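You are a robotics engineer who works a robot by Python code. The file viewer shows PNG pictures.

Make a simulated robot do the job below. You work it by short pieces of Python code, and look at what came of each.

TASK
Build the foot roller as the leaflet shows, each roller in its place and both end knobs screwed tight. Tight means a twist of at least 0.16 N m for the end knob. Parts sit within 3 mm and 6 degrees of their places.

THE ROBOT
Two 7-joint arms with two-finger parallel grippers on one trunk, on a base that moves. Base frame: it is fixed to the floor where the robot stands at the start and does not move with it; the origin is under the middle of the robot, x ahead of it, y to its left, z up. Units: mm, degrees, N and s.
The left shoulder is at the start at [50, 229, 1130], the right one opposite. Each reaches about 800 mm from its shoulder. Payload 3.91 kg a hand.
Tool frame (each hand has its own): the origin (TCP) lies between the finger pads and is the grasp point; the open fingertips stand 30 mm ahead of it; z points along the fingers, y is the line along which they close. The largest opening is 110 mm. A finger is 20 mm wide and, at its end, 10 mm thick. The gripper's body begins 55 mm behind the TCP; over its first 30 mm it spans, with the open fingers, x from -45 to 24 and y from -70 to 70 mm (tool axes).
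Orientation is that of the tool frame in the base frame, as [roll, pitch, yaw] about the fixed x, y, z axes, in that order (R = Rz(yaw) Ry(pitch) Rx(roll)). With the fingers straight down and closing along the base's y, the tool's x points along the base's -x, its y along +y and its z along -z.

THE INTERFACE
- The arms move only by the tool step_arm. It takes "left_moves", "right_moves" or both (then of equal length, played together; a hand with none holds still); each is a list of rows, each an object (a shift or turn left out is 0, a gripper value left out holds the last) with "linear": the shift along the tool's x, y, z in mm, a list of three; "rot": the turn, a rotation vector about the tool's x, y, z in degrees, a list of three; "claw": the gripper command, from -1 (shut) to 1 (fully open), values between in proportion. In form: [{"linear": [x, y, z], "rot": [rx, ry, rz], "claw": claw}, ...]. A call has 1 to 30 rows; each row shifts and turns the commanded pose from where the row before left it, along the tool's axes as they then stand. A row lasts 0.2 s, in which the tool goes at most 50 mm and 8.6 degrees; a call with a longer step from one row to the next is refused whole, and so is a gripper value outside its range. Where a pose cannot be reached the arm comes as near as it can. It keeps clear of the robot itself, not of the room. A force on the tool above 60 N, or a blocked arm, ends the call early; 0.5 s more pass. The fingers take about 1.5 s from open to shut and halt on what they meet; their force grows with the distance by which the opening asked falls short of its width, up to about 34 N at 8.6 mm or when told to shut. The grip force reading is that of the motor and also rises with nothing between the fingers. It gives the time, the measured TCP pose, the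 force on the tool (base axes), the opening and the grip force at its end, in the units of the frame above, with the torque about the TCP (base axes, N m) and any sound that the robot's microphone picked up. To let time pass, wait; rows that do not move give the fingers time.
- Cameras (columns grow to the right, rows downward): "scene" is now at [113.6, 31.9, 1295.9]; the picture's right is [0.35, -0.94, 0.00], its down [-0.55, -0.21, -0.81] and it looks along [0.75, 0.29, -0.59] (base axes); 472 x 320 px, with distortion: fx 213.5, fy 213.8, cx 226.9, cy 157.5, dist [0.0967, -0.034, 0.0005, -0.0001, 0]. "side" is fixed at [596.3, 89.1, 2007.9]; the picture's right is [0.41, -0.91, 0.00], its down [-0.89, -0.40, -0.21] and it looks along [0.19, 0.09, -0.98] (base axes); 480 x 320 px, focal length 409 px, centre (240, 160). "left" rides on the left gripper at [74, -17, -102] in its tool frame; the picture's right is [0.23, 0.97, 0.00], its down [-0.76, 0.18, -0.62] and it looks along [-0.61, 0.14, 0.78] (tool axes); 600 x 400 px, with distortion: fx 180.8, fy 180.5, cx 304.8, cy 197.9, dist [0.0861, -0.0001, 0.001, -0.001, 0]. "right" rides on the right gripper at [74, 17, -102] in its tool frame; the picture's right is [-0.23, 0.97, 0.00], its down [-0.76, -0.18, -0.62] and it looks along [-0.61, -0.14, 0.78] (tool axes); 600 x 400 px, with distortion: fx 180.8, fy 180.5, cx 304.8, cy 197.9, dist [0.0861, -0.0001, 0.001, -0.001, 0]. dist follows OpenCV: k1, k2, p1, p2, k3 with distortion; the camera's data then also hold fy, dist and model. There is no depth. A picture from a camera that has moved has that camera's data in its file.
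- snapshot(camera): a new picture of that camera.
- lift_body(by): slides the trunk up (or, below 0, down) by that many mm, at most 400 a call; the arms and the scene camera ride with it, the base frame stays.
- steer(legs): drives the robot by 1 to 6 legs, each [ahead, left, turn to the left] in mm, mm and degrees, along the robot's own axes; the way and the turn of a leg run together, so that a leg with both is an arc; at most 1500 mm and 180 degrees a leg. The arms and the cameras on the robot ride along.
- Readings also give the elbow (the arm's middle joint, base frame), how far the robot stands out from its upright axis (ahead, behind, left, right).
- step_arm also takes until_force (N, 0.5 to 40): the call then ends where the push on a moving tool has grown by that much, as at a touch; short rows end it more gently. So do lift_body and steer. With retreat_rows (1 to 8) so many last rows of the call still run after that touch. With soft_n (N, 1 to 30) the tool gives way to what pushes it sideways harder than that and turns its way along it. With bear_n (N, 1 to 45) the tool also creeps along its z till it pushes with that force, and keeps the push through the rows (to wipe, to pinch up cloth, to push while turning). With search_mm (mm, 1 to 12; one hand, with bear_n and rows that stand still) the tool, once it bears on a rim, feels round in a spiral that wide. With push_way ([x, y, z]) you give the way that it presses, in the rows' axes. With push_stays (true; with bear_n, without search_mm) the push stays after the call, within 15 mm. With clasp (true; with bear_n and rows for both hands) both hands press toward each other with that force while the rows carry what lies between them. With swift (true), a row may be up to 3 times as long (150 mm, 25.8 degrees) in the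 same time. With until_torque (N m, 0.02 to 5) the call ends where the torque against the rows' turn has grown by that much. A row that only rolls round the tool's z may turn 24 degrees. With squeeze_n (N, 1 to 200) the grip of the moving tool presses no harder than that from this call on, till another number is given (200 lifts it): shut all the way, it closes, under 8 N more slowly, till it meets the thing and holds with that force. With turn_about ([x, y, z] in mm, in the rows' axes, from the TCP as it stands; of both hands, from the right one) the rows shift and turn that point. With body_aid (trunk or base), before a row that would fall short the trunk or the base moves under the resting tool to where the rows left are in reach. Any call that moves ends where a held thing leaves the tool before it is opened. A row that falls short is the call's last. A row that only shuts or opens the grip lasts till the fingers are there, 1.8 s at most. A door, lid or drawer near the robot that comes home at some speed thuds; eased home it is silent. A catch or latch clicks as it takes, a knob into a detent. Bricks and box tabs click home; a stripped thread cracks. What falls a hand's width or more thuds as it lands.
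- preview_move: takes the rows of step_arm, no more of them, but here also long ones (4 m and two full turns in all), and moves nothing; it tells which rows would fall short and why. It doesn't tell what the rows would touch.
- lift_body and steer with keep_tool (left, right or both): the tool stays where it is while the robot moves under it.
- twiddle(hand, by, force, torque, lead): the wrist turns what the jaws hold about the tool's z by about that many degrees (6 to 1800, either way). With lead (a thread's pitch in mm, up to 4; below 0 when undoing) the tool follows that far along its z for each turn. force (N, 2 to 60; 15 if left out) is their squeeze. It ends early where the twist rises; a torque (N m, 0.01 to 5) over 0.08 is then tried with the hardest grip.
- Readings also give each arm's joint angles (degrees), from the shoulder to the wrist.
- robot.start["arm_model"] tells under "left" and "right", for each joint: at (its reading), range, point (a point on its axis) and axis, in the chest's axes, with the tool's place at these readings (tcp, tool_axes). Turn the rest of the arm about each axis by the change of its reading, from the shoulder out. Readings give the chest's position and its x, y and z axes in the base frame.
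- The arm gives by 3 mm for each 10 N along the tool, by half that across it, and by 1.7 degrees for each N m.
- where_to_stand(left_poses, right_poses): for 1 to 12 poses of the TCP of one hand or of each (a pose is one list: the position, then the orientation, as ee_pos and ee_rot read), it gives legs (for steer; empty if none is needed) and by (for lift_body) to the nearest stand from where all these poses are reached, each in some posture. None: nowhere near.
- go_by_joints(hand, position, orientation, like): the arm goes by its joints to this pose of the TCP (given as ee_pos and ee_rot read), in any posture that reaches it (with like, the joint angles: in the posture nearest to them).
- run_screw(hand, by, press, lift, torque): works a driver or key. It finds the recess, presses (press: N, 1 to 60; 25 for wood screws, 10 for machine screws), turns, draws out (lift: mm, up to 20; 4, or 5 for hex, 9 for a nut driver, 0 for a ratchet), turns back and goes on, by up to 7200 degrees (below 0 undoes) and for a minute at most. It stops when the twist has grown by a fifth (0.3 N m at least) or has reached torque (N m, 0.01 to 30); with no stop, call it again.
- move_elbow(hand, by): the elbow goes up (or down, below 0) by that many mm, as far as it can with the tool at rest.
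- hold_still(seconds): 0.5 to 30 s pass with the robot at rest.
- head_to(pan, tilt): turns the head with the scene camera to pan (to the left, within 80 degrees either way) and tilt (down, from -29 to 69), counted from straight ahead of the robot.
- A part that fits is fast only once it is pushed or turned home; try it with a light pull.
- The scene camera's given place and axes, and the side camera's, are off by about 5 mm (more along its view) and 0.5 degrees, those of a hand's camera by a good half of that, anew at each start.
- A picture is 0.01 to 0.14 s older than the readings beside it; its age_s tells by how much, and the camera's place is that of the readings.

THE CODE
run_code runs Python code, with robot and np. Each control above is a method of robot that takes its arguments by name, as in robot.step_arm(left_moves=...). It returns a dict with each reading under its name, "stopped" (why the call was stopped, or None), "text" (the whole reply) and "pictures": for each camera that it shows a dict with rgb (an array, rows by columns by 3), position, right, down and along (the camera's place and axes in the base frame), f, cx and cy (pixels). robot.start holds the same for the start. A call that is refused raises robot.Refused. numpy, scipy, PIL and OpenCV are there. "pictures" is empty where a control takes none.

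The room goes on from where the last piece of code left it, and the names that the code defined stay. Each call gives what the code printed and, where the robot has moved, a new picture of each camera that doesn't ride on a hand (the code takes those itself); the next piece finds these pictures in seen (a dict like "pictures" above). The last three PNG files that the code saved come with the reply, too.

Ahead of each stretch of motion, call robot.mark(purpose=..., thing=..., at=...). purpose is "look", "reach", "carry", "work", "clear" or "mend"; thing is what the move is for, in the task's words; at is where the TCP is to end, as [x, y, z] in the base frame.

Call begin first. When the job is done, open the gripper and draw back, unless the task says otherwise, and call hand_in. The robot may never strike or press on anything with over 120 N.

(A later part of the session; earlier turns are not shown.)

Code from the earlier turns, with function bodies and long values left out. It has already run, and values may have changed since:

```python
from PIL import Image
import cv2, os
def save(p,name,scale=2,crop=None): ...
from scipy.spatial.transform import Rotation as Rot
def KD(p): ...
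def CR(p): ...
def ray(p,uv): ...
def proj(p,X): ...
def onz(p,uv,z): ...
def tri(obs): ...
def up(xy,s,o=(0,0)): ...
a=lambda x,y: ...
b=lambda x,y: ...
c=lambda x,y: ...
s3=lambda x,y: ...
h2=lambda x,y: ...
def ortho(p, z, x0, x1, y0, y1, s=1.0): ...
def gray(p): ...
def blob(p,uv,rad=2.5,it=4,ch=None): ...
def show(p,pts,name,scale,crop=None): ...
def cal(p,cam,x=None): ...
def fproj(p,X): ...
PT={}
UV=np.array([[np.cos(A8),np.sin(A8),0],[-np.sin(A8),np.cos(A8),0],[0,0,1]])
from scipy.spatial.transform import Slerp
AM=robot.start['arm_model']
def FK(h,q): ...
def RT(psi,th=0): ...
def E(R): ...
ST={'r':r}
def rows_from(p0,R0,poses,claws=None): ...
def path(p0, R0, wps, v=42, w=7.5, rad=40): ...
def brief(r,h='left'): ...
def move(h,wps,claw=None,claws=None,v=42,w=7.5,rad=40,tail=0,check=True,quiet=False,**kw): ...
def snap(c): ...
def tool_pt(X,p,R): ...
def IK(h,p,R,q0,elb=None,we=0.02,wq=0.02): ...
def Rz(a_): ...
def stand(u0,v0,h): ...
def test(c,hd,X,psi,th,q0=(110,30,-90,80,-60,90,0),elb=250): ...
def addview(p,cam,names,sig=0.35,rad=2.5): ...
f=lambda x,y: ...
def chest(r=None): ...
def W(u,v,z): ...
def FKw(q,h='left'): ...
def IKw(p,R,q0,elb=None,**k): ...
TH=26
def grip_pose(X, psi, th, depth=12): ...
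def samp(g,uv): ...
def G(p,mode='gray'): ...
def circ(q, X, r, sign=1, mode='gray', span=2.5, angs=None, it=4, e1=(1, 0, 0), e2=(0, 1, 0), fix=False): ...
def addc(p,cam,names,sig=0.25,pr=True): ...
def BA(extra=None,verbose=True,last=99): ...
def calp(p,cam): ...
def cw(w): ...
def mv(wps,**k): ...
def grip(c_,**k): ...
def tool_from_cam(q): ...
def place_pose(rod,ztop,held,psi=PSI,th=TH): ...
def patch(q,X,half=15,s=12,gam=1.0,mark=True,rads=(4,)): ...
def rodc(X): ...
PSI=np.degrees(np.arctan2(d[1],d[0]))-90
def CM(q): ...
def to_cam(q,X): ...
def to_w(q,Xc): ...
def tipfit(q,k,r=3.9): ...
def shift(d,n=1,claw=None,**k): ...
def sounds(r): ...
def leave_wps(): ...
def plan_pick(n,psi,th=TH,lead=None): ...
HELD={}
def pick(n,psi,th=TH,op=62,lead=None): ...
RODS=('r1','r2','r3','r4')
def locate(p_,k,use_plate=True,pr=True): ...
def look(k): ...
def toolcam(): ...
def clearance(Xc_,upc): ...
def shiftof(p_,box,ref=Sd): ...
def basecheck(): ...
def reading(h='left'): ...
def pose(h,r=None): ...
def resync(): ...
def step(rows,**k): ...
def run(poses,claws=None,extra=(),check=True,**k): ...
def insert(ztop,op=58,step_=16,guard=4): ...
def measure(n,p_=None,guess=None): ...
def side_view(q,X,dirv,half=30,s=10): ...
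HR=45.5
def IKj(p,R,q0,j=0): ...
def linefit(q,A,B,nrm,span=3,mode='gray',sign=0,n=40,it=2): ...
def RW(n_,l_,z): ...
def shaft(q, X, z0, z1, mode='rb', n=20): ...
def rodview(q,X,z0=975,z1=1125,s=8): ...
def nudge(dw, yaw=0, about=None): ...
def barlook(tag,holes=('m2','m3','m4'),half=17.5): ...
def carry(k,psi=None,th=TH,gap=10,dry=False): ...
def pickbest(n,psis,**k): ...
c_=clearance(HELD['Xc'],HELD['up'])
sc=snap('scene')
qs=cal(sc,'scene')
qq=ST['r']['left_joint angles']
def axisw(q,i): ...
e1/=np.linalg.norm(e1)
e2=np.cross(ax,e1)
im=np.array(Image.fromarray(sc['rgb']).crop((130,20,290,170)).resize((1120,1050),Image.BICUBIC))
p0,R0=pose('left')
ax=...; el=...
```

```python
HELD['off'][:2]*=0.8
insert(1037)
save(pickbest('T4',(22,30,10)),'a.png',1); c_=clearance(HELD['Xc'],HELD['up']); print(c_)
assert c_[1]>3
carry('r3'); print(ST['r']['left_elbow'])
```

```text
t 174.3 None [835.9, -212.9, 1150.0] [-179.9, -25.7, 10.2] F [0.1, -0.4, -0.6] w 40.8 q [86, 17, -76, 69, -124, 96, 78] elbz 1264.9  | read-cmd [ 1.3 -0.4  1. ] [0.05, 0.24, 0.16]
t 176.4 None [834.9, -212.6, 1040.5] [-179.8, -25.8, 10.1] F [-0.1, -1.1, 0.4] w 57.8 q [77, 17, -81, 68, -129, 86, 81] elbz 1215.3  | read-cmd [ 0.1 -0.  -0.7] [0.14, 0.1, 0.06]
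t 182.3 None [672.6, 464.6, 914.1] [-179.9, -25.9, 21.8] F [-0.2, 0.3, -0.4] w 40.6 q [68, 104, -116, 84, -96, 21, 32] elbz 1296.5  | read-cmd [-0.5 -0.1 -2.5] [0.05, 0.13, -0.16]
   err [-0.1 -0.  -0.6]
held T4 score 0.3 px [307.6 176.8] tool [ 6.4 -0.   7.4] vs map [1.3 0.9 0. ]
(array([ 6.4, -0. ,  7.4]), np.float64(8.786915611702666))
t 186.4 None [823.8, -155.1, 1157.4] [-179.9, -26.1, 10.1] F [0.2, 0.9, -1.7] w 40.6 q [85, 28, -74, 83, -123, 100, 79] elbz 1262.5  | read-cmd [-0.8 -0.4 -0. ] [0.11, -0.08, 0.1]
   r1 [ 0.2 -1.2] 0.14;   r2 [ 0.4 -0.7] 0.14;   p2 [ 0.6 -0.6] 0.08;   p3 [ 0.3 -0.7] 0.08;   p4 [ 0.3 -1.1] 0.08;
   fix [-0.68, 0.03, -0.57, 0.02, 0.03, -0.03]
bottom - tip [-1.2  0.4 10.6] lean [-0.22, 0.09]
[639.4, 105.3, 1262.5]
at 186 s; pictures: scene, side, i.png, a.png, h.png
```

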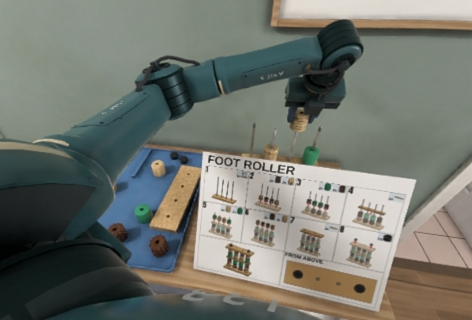

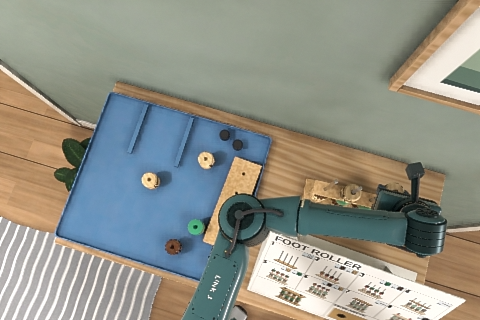

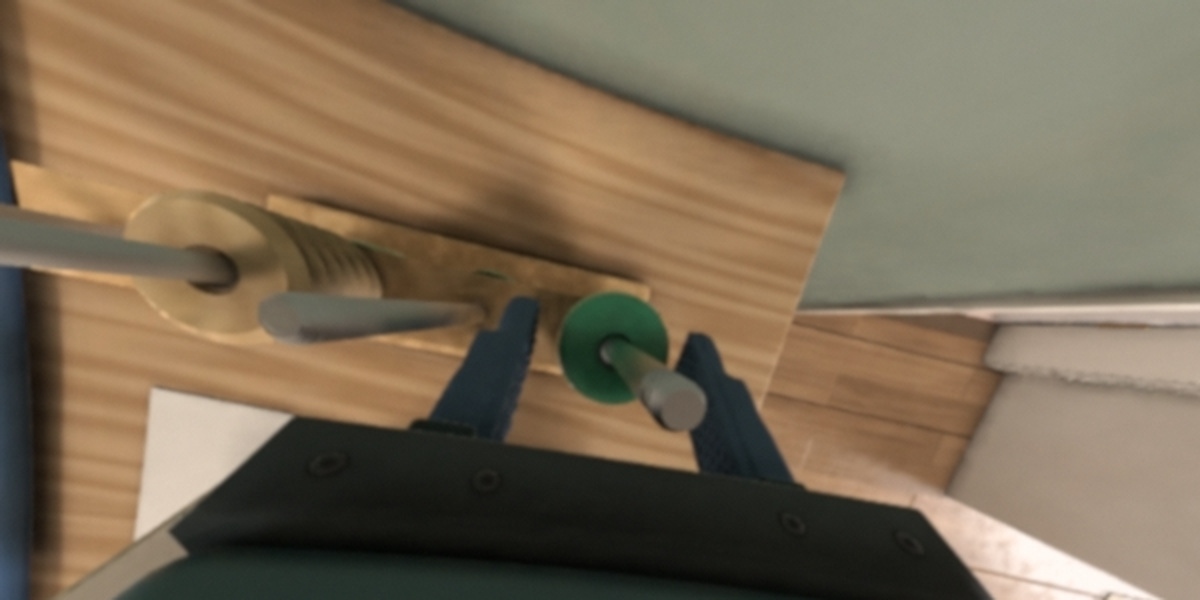

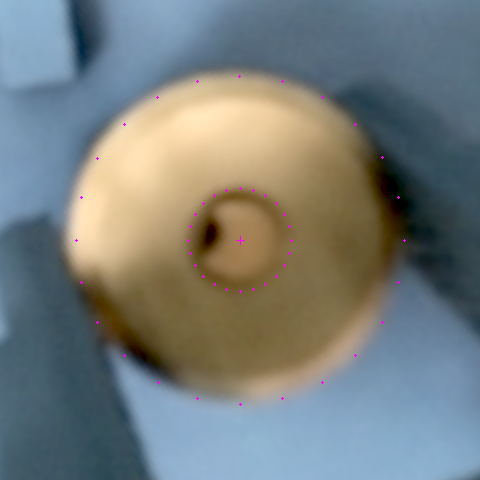

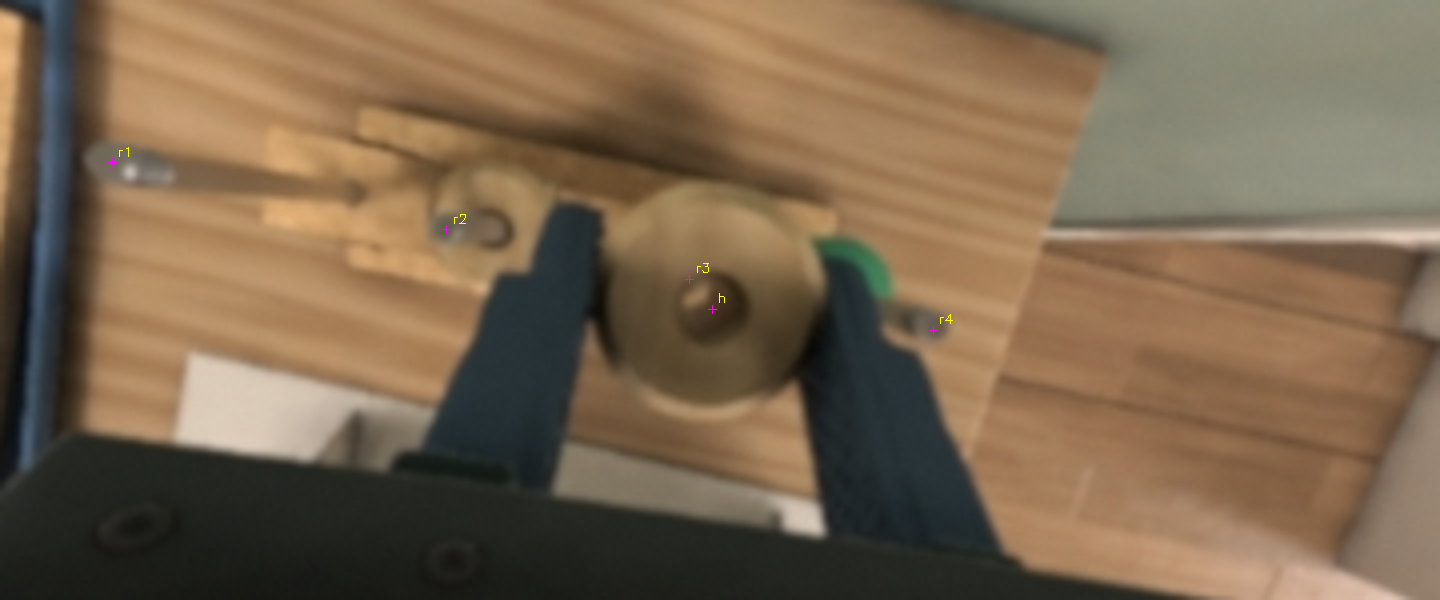

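```python
HELD['off'][:2]*=0.9
insert(1064)
DEP=7.5
save(pickbest('G1',(-50,-60,-42)),'a.png',1); c_=clearance(HELD['Xc'],HELD['up']); print(c_); save(HELD['pic'],'b.png',2,(0,0,600,300))
DEP=9
```

```text
t 187.8 None [825.5, -155.7, 1133.7] [-179.8, -26.1, 10.0] F [0.4, 0.1, -0.1] w 40.6 q [83, 28, -75, 83, -124, 97, 79] elbz 1249.7  | read-cmd [ 0.  -0.5 -0.1] [0.17, -0.05, 0.02]
t 189.5 None [826.4, -155.6, 1068.8] [-179.8, -26.1, 10.1] F [0.9, 0.2, -0.4] w 57.4 q [77, 28, -77, 83, -128, 91, 81] elbz 1221.0  | read-cmd [ 0.9 -0.4  1.6] [0.13, -0.03, 0.11]
t 194.5 None [589.5, 233.1, 917.5] [-179.8, -26.1, -50.0] F [-0.6, 0.2, -0.3] w 40.5 q [64, 110, -114, 118, -87, 19, -35] elbz 1311.1  | read-cmd [ 0.8  0.3 -0.8] [0.04, -0.2, 0.09]
   err [ 0.2  0.1 -0.2]
held G1 score 0.33 px [307.  177.1] tool [4.8 0.  9.5] vs map [-0.5 -0.3  0. ]
(array([4.8, 0. , 9.5]), np.float64(8.39375776327588))
at 195 s; pictures: scene, side, i.png, a.png, b.png
```

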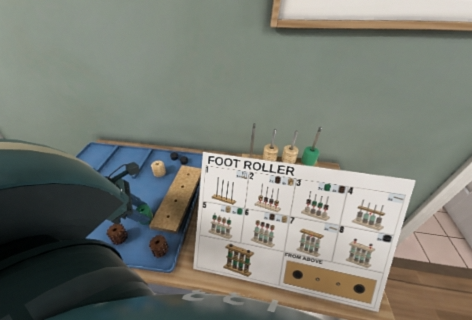

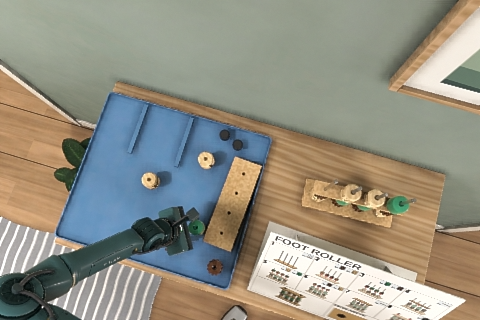

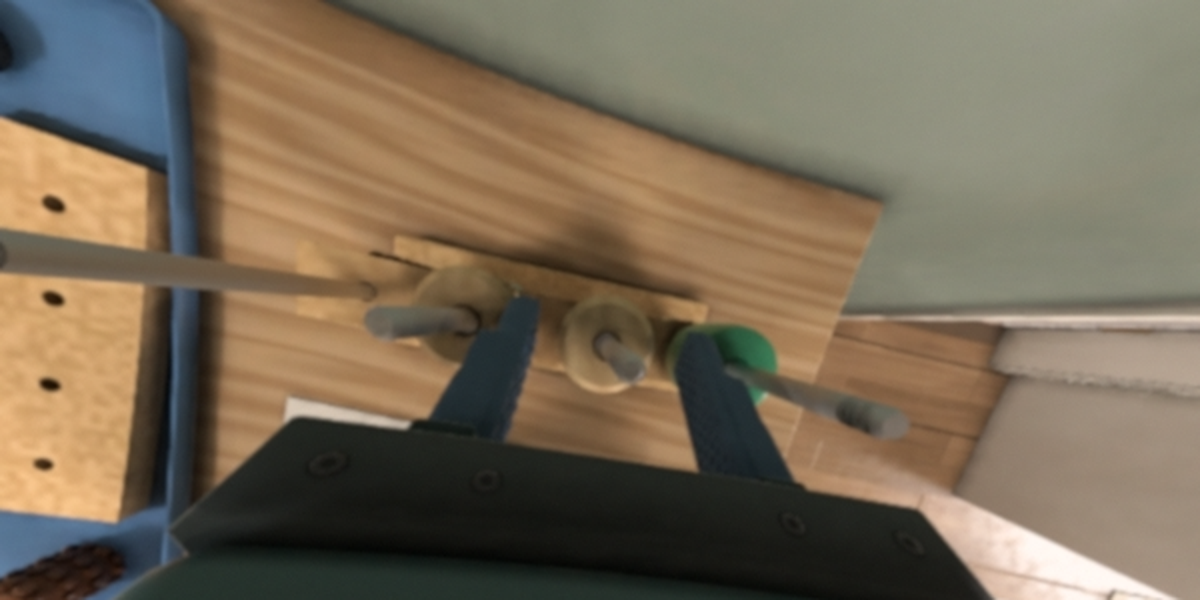

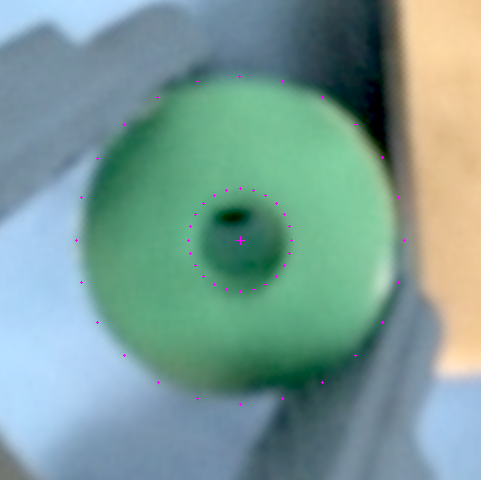

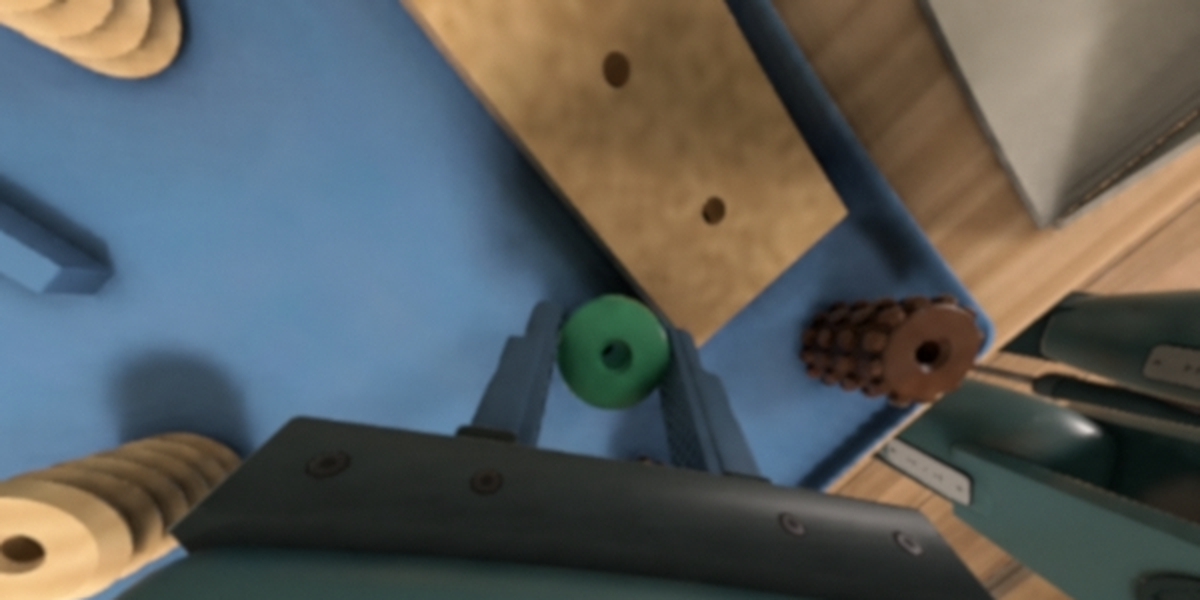

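```python
carry('r1'); print(ST['r']['left_elbow'])
```

```text
t 197.6 None [806.8, -39.8, 1173.1] [-179.9, -26.0, 10.0] F [0.0, -0.1, -0.6] w 40.5 q [79, 47, -64, 101, -121, 104, 74] elbz 1248.7  | read-cmd [ 1.9  0.4 -1.3] [0.09, 0.02, -0.0]
   r3 [ 0.1 -0.2] 0.02;   r4 [0.9 0.5] 0.26;   p2 [-0.4  0.8] 0.09;   p3 [-0.6  0.9] 0.08;   p4 [-0.6  0.7] 0.08;
   fix [-0.06, 0.05, 0.48, 0.01, 0.06, 0.06]
bottom - tip [0.6 1.2 8.5] lean [-0.03, 0.0]
[614.5, 211.3, 1248.7]
at 198 s; pictures: scene, side, h.png
```

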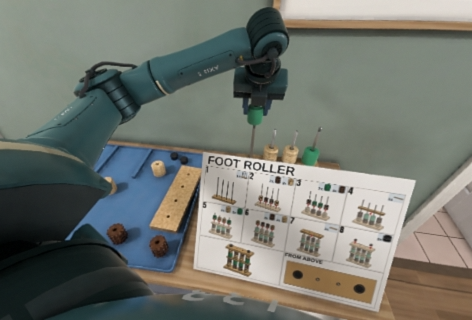

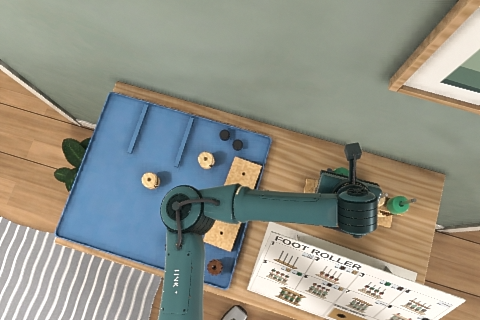

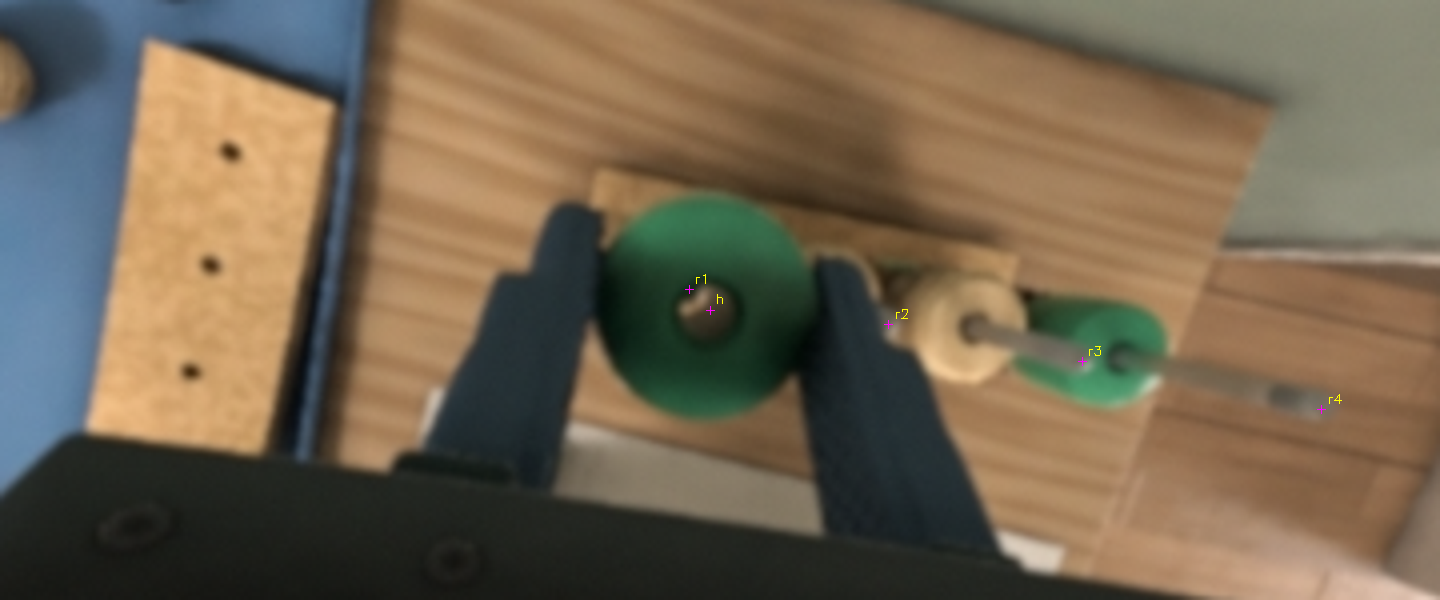

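```python
HELD['off'][:2]*=0.85
insert(1062)
def cycle_preview(n,psi,k='r4',th=TH):
    ps,pg,Rg=plan_pick(n,psi,th); p0,R0=pose('left'); hl=np.array([4,0,8.]); Rn=RT(PSI,th); pn=PT[k]+[0,0,HR+10]-Rn@hl; u0=UV@pg
    Rm=Slerp([0,1],Rot.from_matrix([Rg,Rn]))([0.65]).as_matrix()[0]
    wps=[(pg+[0,0,95],Rg),(W(np.clip(0.35*u0[0]+0.65*770,735,800),min(10,u0[1]-40),1188),Rm),(pn+W(-8,10,24),Rn),(pn,Rn)]
    p2=path(pg,Rg,wps,v=46,w=8,rad=70); A=ps[1::2]+[ps[-1]]; B=p2[1::2]+[p2[-1],(pn-[0,0,90],Rn)]
    return len(A),robot.preview_move(left_moves=rows_from(p0,R0,A+B))['text']
for n in ('B2','B1'):
    for psi in (-20,-35,-50,-65): print(n,psi,cycle_preview(n,psi))
```

```text
t 199.0 stopped in row 5 (left hand): the force on the tool changed by as much as was asked; the commanded pose now lies on the row's line, as far along as the tool got [804.8, -41.4, 1165.9] [179.9, -26.2, 10.0] F [-0.6, -0.2, -1.5] w 40.5 q [78, 47, -64, 102, -122, 103, 75] elbz 1244.1 
Traceback (most recent call last):
  File "code61", line 3, in <module>
    insert(1062)
    ~~~~~~^^^^^^
  File "code37", line 41, in insert
    if r['stopped']: raise RuntimeError('stopped '+str(r['stopped']))
                     ^^^^^^^^^^^^^^^^^^^^^^^^^^^^^^^^^^^^^^^^^^^^^^^^
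RuntimeError: stopped stopped in row 5 (left hand): the force on the tool changed by as much as was asked; the commanded pose now lies on the row's line, as far along as the tool got
at 199 s; pictures: scene, side
```

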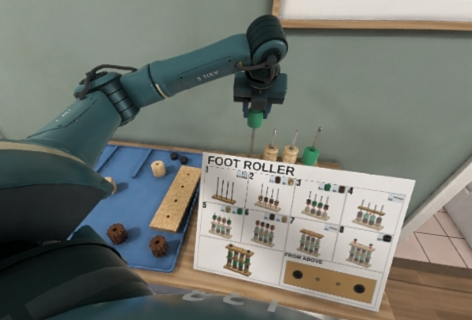

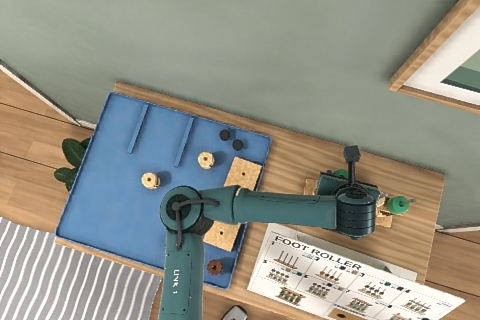

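```python
print(ST['r']['text'][:600])
look('r1'); q=HELD['q']; pnow=snap('left')
im=[patch(q,HELD['top'],30,8,0.6,rads=(6.4,20.5)),patch(q,HELD['top'],10,24,0.6,rads=(6.4,4.7)),patch(q,PT['r1'],10,24,0.6,rads=(2.8,4))]
save(np.hstack(im),'a.png',1); save(snap('scene'),'c.png',12,(230,85,330,165))
```

```text
time: 199.0
left_ee_pos: [804.8, -41.4, 1165.9]
left_ee_rot: [179.9, -26.2, 10.0]
left_ft_force: [-0.6, -0.2, -1.5]
left_ft_torque: [-0.02, 0.02, 0.03]
left_width: 40.5
left_grip_force: 33.7
left_joint angles: [78.1, 47.0, -64.2, 101.5, -121.6, 102.6, 74.6]
left_elbow: [616.5, 205.5, 1244.1]
right_ee_pos: [248.0, -555.6, 1103.3]
right_ee_rot: [-179.8, -14.9, 150.0]
right_ft_force: [-0.2, 0.3, -0.2]
right_ft_torque: [0.0, -0.02, -0.02]
right_width: 110.1
right_grip_force: 0.1
right_joint angles: [100.3, 110.5, -96.7, 137.4, -81.1, 106.5, -141.1]
right_elbow: [-6.4, -596.7, 1262.7]
left joints a
   r3 [ 0.  -0.1] 0.01;   r4 [ 1.5 -0.1] 0.28;   p2 [-0.3  0.5] 0.1;   p3 [-0.2  0.5] 0.05;   p4 [-0.4  0.5] 0.05;
   fix [0.03, 0.08, 0.46, 0.0, 0.01, 0.05]
bottom - tip [-0.5 -0.4  0.2] lean [-0.32, 0.09]
at 199 s; pictures: h.png, a.png, c.png
```

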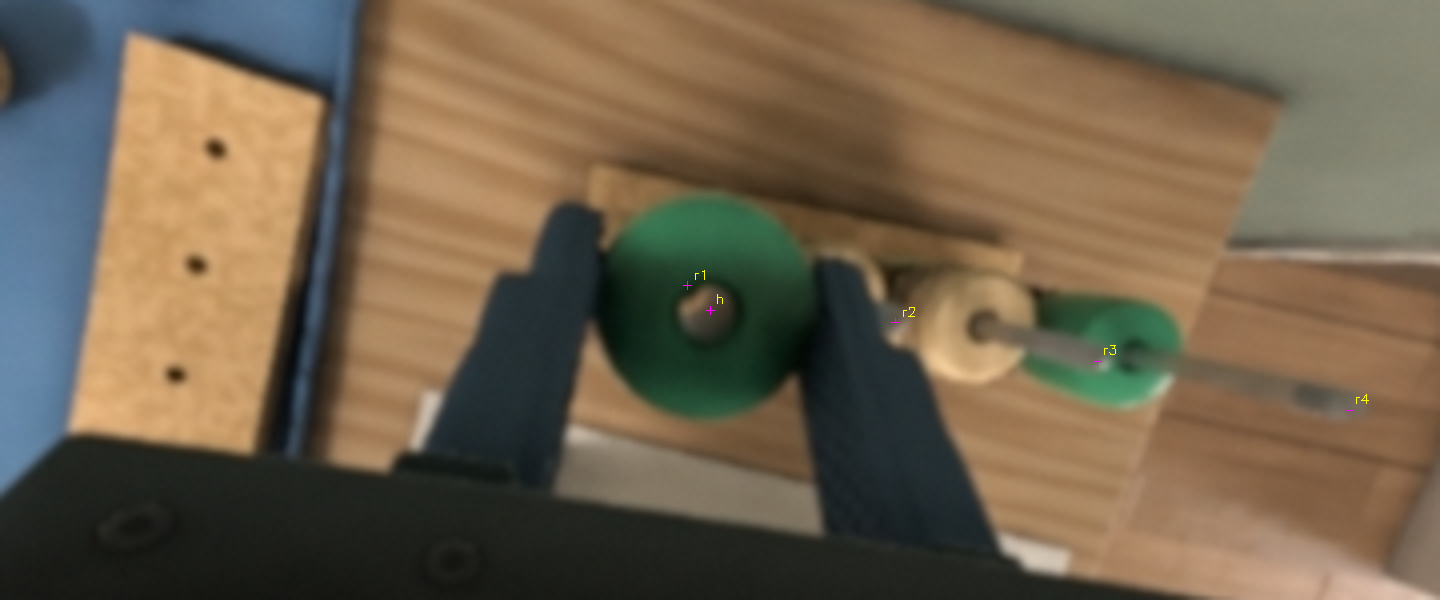

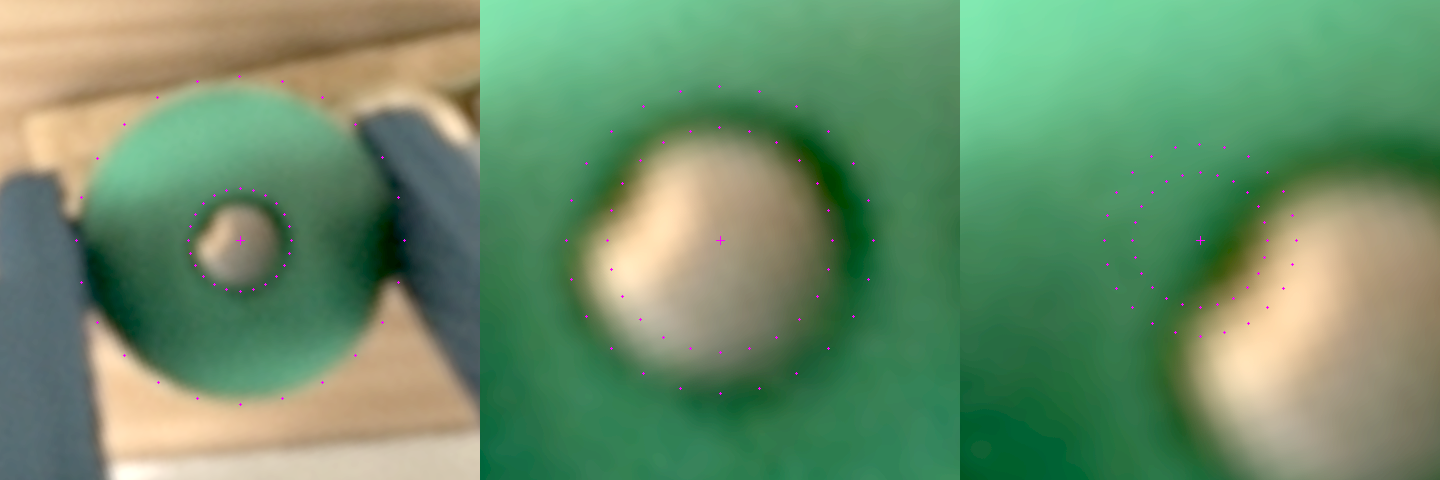

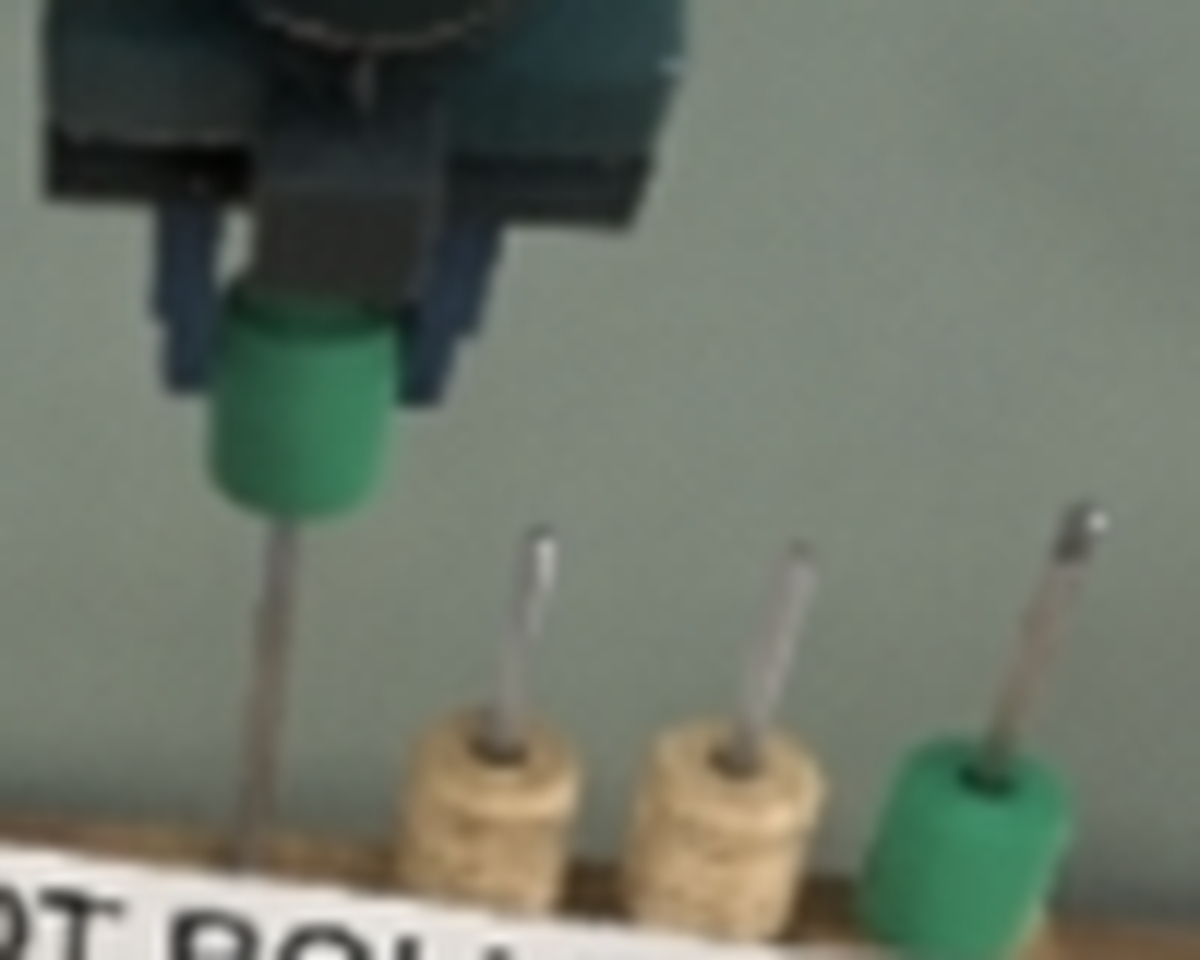

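```python
robot.mark(purpose='mend',thing='green roller',at=(pose('left')[0]+[0.6,1.3,-16]).tolist())
p0,R0=pose('left'); d=np.array([0.7,1.3,0.5])
r=run([(p0+d,R0)]+[(p0+d-[0,0,z],R0) for z in (1.5,4,8,12,16)],until_force=7); print(r['left_ft_torque'])
look('r1')
```

```text
t 200.6 None [805.9, -38.7, 1150.3] [179.7, -26.0, 10.1] F [2.4, -1.7, -0.3] w 40.5 q [76, 48, -65, 102, -122, 101, 75] elbz 1234.2  | read-cmd [ 0.4  1.4 -0.1] [-0.21, 0.17, 0.01]
[-0.06, -0.16, 0.0]
   r3 [0. 0.] 0.0;   r4 [ 1.2 -0.6] 0.25;   p2 [ 0.2 -0.2] 0.06;   p3 [-0.  -0.1] 0.08;   p4 [ 0.1 -0.5] 0.11;
   fix [0.08, 0.14, 0.13, 0.01, -0.05, 0.02]
bottom - tip [ -0.1   0.7 -15.3] lean [0.01, 0.26]
at 201 s; pictures: scene, side, h.png
```

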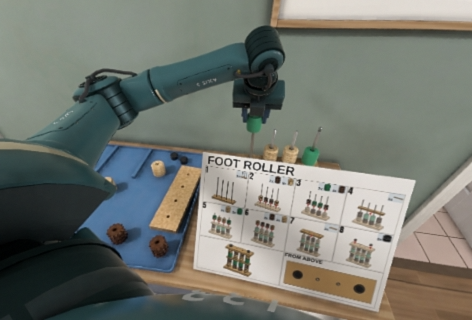

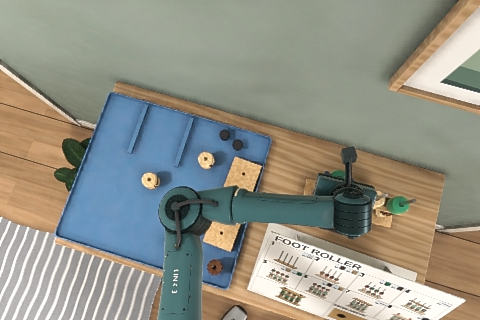

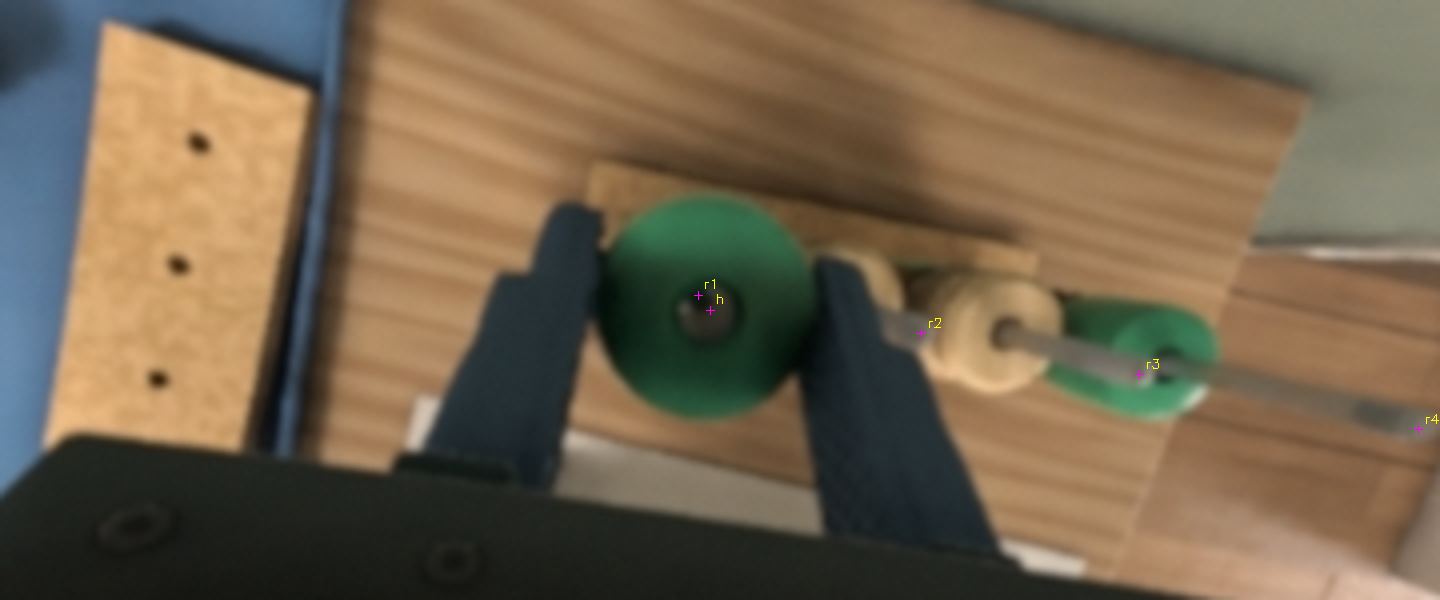

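```python
robot.mark(purpose='carry',thing='green roller',at=(pose('left')[0]+[0.7,-0.4,-80]).tolist())
p0,R0=pose('left'); rest=HELD['top'][2]-1062; d=np.array([0.7,-0.4,0])
r=run([(p0+d-[0,0,z],R0) for z in rest*np.array([.08,.27,.47,.67,.87,1])],extra=[{'claw':cw(58)}])
robot.mark(purpose='clear',thing='green roller',at=r['left_ee_pos'])
pi_=snap('left'); save(pi_,'i.png',2,(0,0,600,300))
q=cal(pi_,'left'); q=locate(pi_,'r1')
save(np.hstack([patch(q,PT[k]) for k in RODS]),'a.png',1)
def cycle_preview(n,psi,k='r4',th=TH):
    ps,pg,Rg=plan_pick(n,psi,th); p0,R0=pose('left'); hl=np.array([4,0,8.]); Rn=RT(PSI,th); pn=PT[k]+[0,0,HR+10]-Rn@hl; u0=UV@pg
    Rm=Slerp([0,1],Rot.from_matrix([Rg,Rn]))([0.65]).as_matrix()[0]
    wps=[(pg+[0,0,95],Rg),(W(np.clip(0.35*u0[0]+0.65*770,735,800),min(10,u0[1]-40),1188),Rm),(pn+W(-8,10,24),Rn),(pn,Rn)]
    p2=path(pg,Rg,wps,v=46,w=8,rad=70); A=ps[1::2]+[ps[-1]]; B=p2[1::2]+[p2[-1],(pn-[0,0,90],Rn)]
    return len(A),robot.preview_move(left_moves=rows_from(p0,R0,A+B))['text']
for n in ('B2','B1'):
    for psi in (-20,-35,-50,-65): print(n,psi,cycle_preview(n,psi))
```

```text
t 203.0 None [805.3, -42.2, 1070.1] [180.0, -25.9, 10.0] F [-0.3, -0.2, 0.7] w 58.3 q [68, 48, -68, 102, -129, 92, 77] elbz 1206.8  | read-cmd [-1.1 -2.4  0.5] [0.14, 0.23, 0.04]
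   r3 [ 0.  -0.4] 0.32;   p2 [-0.9 -0.2] 0.05;   p3 [-0.9 -0.2] 0.04;   p4 [-0.9 -0.4] 0.04;
   fix [-0.1, -0.19, 0.11, 0.08, -0.01, 0.07]
code23:6: RuntimeWarning: invalid value encountered in divide
  lo,hi=np.percentile(im,[0.5,99.7]); im=(255*np.clip((im-lo)/(hi-lo),0,1)**gam).astype('u1').copy()
code23:6: RuntimeWarning: invalid value encountered in cast
  lo,hi=np.percentile(im,[0.5,99.7]); im=(255*np.clip((im-lo)/(hi-lo),0,1)**gam).astype('u1').copy()
B2 -20 (8, 'every row is in reach')
B2 -35 (8, 'every row is in reach')
B2 -50 (8, 'every row is in reach')
B2 -65 (8, 'every row is in reach')
B1 -20 (8, 'left hand would fall short: row 5, 6, 7, 8, 9, 10, 11 (row 5: joint 4 at its end (1 is at the shoulder); short by 77.0 mm and 5.0 degrees; another posture of the arm reaches the last pose; with body_aid the robot looks for a place from which the rows are in reach)')
B1 -35 (8, 'left hand would fall short: row 5, 6, 7, 8, 9, 10, 11 (row 5: joint 4 at its end (1 is at the shoulder); short by 64.0 mm and 7.0 degrees; another posture of the arm reaches the last pose; with body_aid the robot looks for a place from which the rows are in reach)')
B1 -50 (8, 'left hand would fall short: row 5, 6, 7, 9, 10, 11, 12 (row 5: joint 4 at its end (1 is at the shoulder); short by 35.0 mm and 5.0 degrees; another posture of the arm reaches the last pose; with body_aid the robot looks for a place from which the rows are in reach)')
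B1 -65 (8, 'every row is in reach')
at 203 s; pictures: scene, side, i.png, a.png
```

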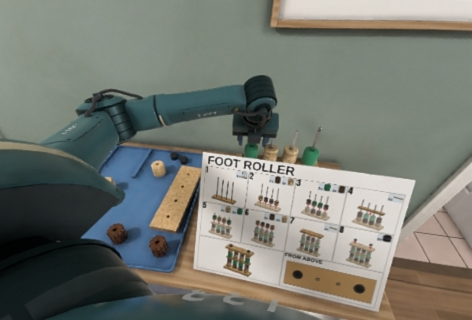

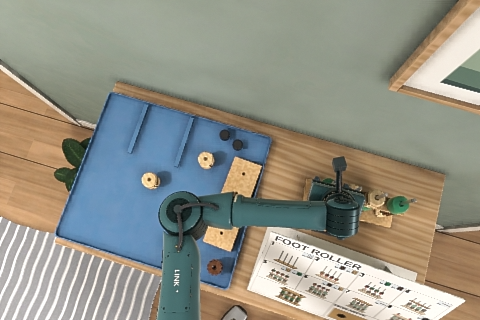

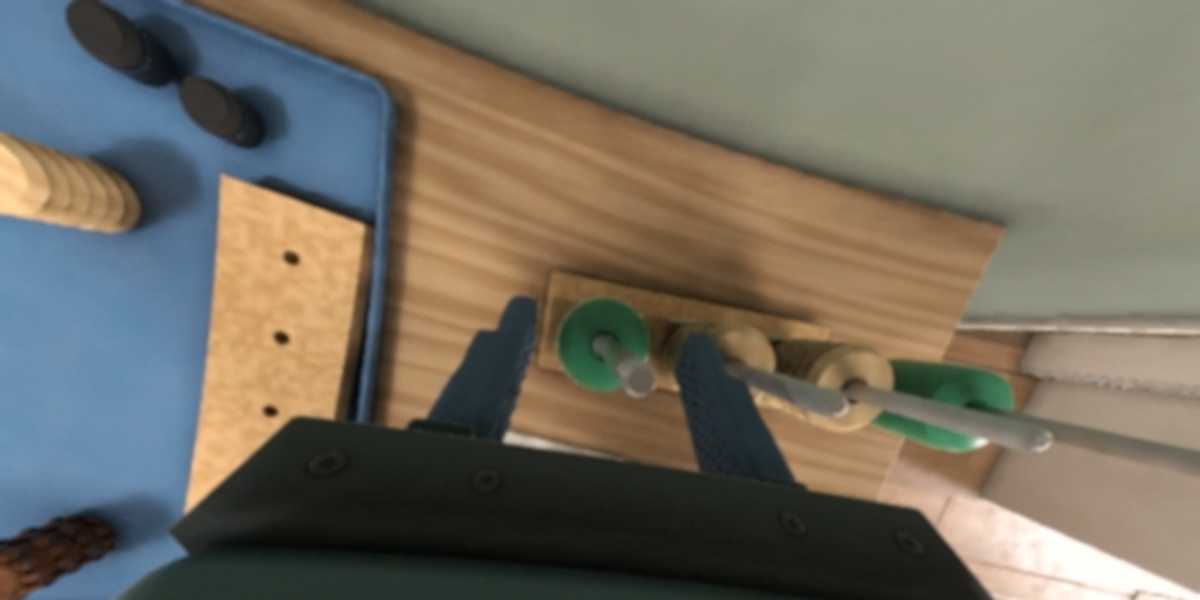

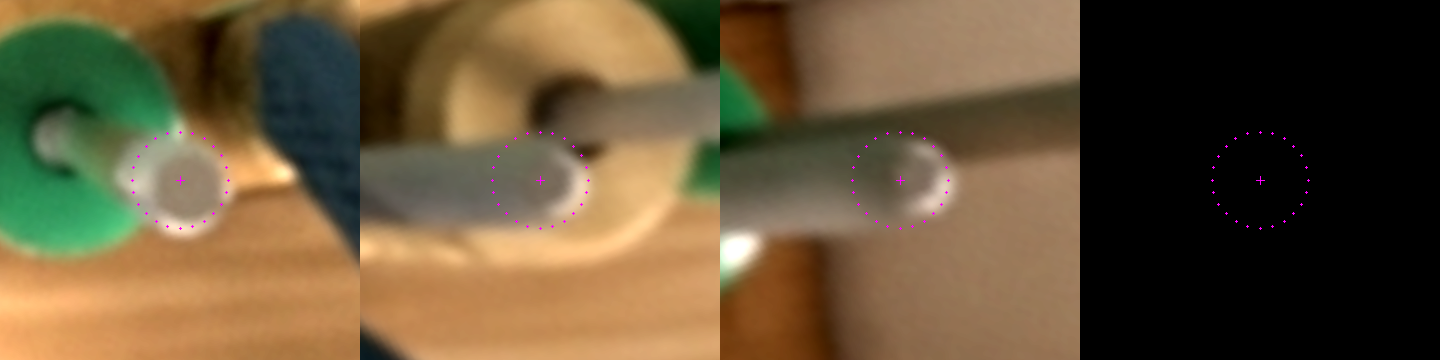

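```python
im=pickbest('B2',(-30,-20,-45)); c_=clearance(HELD['Xc'],HELD['up']); print(c_)
carry('r2'); print(ST['r']['left_elbow'])
def holeview():
    q=HELD['q']; upv=CM(q)@HELD['up']
    return np.hstack([patch(q,HELD['top'],10,24,0.5,rads=(6.4,4.7)),patch(q,HELD['top']-HR*upv,10,24,0.6,rads=(4.7,))])
save(np.hstack([im,holeview()]),'a.png',1)
```

```text
t 207.7 None [513.6, 263.1, 916.9] [-179.9, -25.9, -30.0] F [-0.3, 0.1, 0.0] w 40.3 q [73, 125, -130, 126, -120, 15, 1] elbz 1319.5  | read-cmd [-1.7 -0.2  0.3] [0.13, 0.04, 0.04]
   err [-0.4 -0.   0.1]
held B2 score 0.34 px [307.8 174.3] tool [ 7.1 -0.   9.5] vs map [ 1.4 -2.6  0. ]
(array([ 7.1, -0. ,  9.5]), np.float64(10.297075858022447))
t 211.6 None [813.6, -97.1, 1158.1] [-179.9, -25.8, 10.2] F [0.2, 0.6, -1.6] w 40.3 q [82, 38, -70, 94, -122, 101, 78] elbz 1251.0  | read-cmd [ 0.6  0.7 -0.9] [0.05, 0.21, 0.2]
   r1 [ 0.2 -0.3] 0.09;   r4 [1.  1.3] 0.14;   p2 [-0.4 -0.7] 0.09;   p3 [-0.5 -0.7] 0.06;   p4 [-0.7 -0.9] 0.04;
   fix [-0.01, 0.56, -0.79, 0.04, -0.02, 0.15]
bottom - tip [-1.   1.3  9.8] lean [0.15, 0.16]
[633.9, 161.3, 1251.0]
at 212 s; pictures: scene, side, h.png, a.png
```

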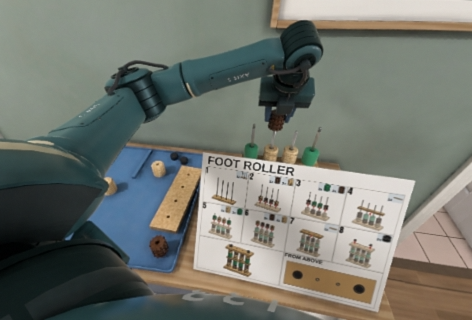

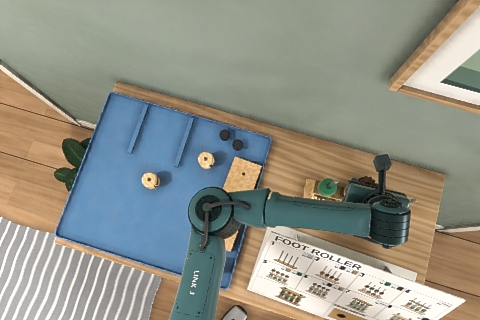

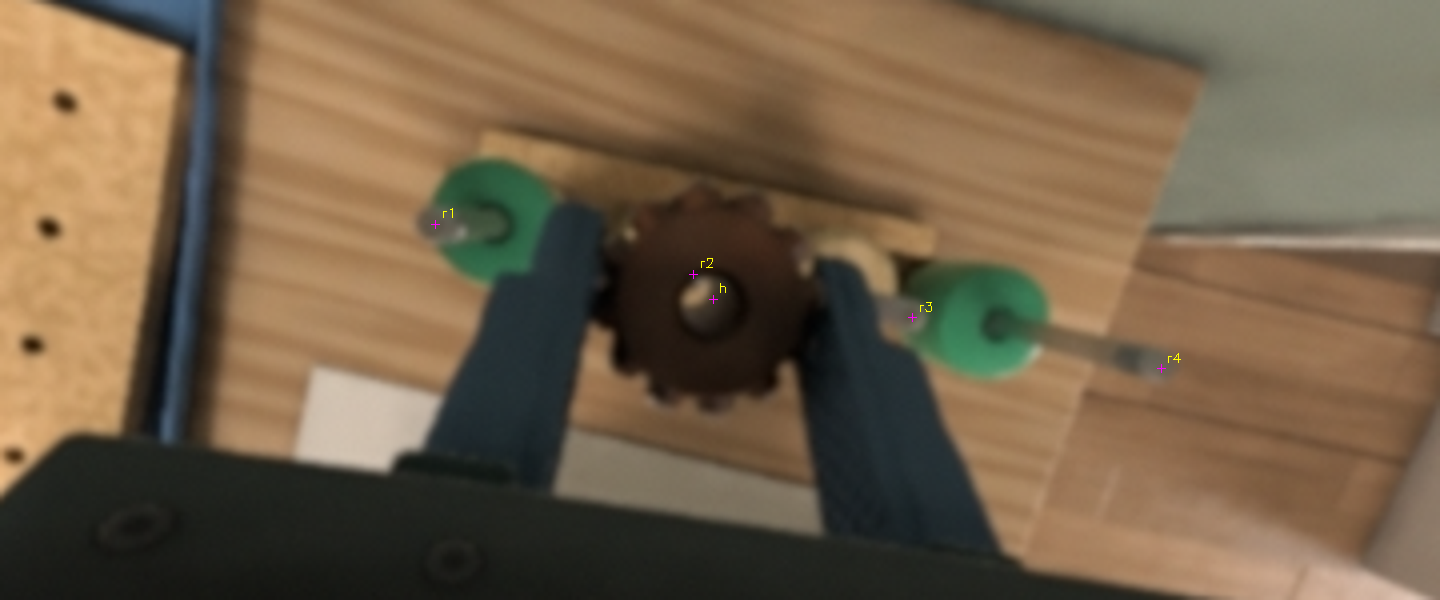

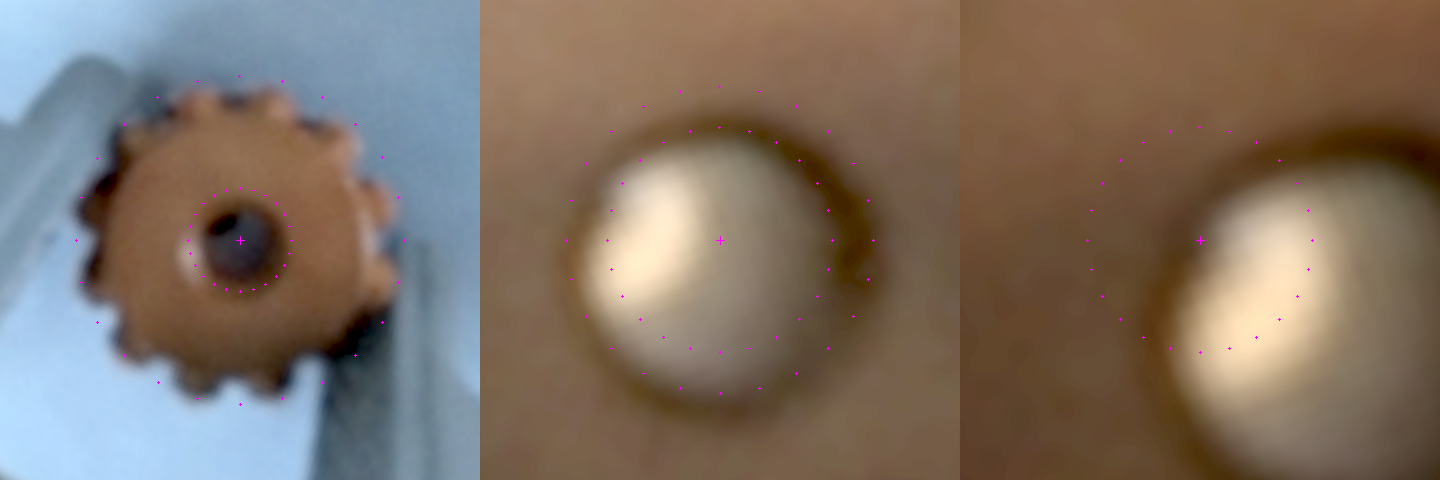

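```python
HELD['off'][:2]=np.array([-1.9,1.15])
insert(1082,guard=6)
im=pickbest('T3',(15,25,5)); c_=clearance(HELD['Xc'],HELD['up']); print(c_)
carry('r4'); print(ST['r']['left_elbow'])
save(np.hstack([im,holeview()]),'a.png',1)
```

```text
t 213.2 None [814.1, -98.5, 1135.4] [-179.9, -25.8, 10.2] F [0.1, -0.3, 0.9] w 40.3 q [79, 38, -71, 94, -124, 99, 78] elbz 1242.3  | read-cmd [-0.9  0.3 -0.6] [0.04, 0.16, 0.15]
t 214.6 None [813.1, -97.4, 1086.8] [-180.0, -25.7, 10.3] F [0.2, 0.5, -0.2] w 58.2 q [75, 38, -73, 94, -127, 94, 80] elbz 1221.9  | read-cmd [-1.7  1.3 -0.5] [-0.08, 0.2, 0.17]
t 219.6 None [649.8, 396.7, 916.7] [179.7, -25.8, 15.0] F [0.2, 0.9, 0.6] w 40.6 q [62, 108, -110, 100, -119, 21, 51] elbz 1310.4  | read-cmd [0.7 0.8 0.1] [-0.31, 0.12, -0.13]
   err [0.2 0.2 0. ]
held T3 score 0.33 px [306.8 179.5] tool [ 4.  -0.   7.5] vs map [-0.   1.5  0. ]
(array([ 4. , -0. ,  7.5]), np.float64(6.426606805070275))
t 223.7 None [836.5, -210.7, 1172.8] [-179.9, -26.1, 9.9] F [-1.1, -0.3, -1.4] w 40.7 q [90, 17, -77, 68, -121, 97, 77] elbz 1282.0  | read-cmd [-0.3  0.8 -0.2] [0.11, -0.08, -0.1]
   r1 [-0.8 -0. ] 0.23;   r2 [-0.5  0.3] 0.11;   r3 [ 0.3 -1.2] 0.29;   p2 [-1.2 -0.2] 0.09;   p3 [-1.2 -0.1] 0.09;   p4 [-1.3 -0.5] 0.09;
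   fix [0.03, -0.12, 0.17, 0.08, -0.02, 0.07]
bottom - tip [ 0.2  0.9 10. ] lean [-0.33, -0.35]
[642.1, 46.3, 1282.0]
at 224 s; pictures: scene, side, i.png, h.png, a.png
```

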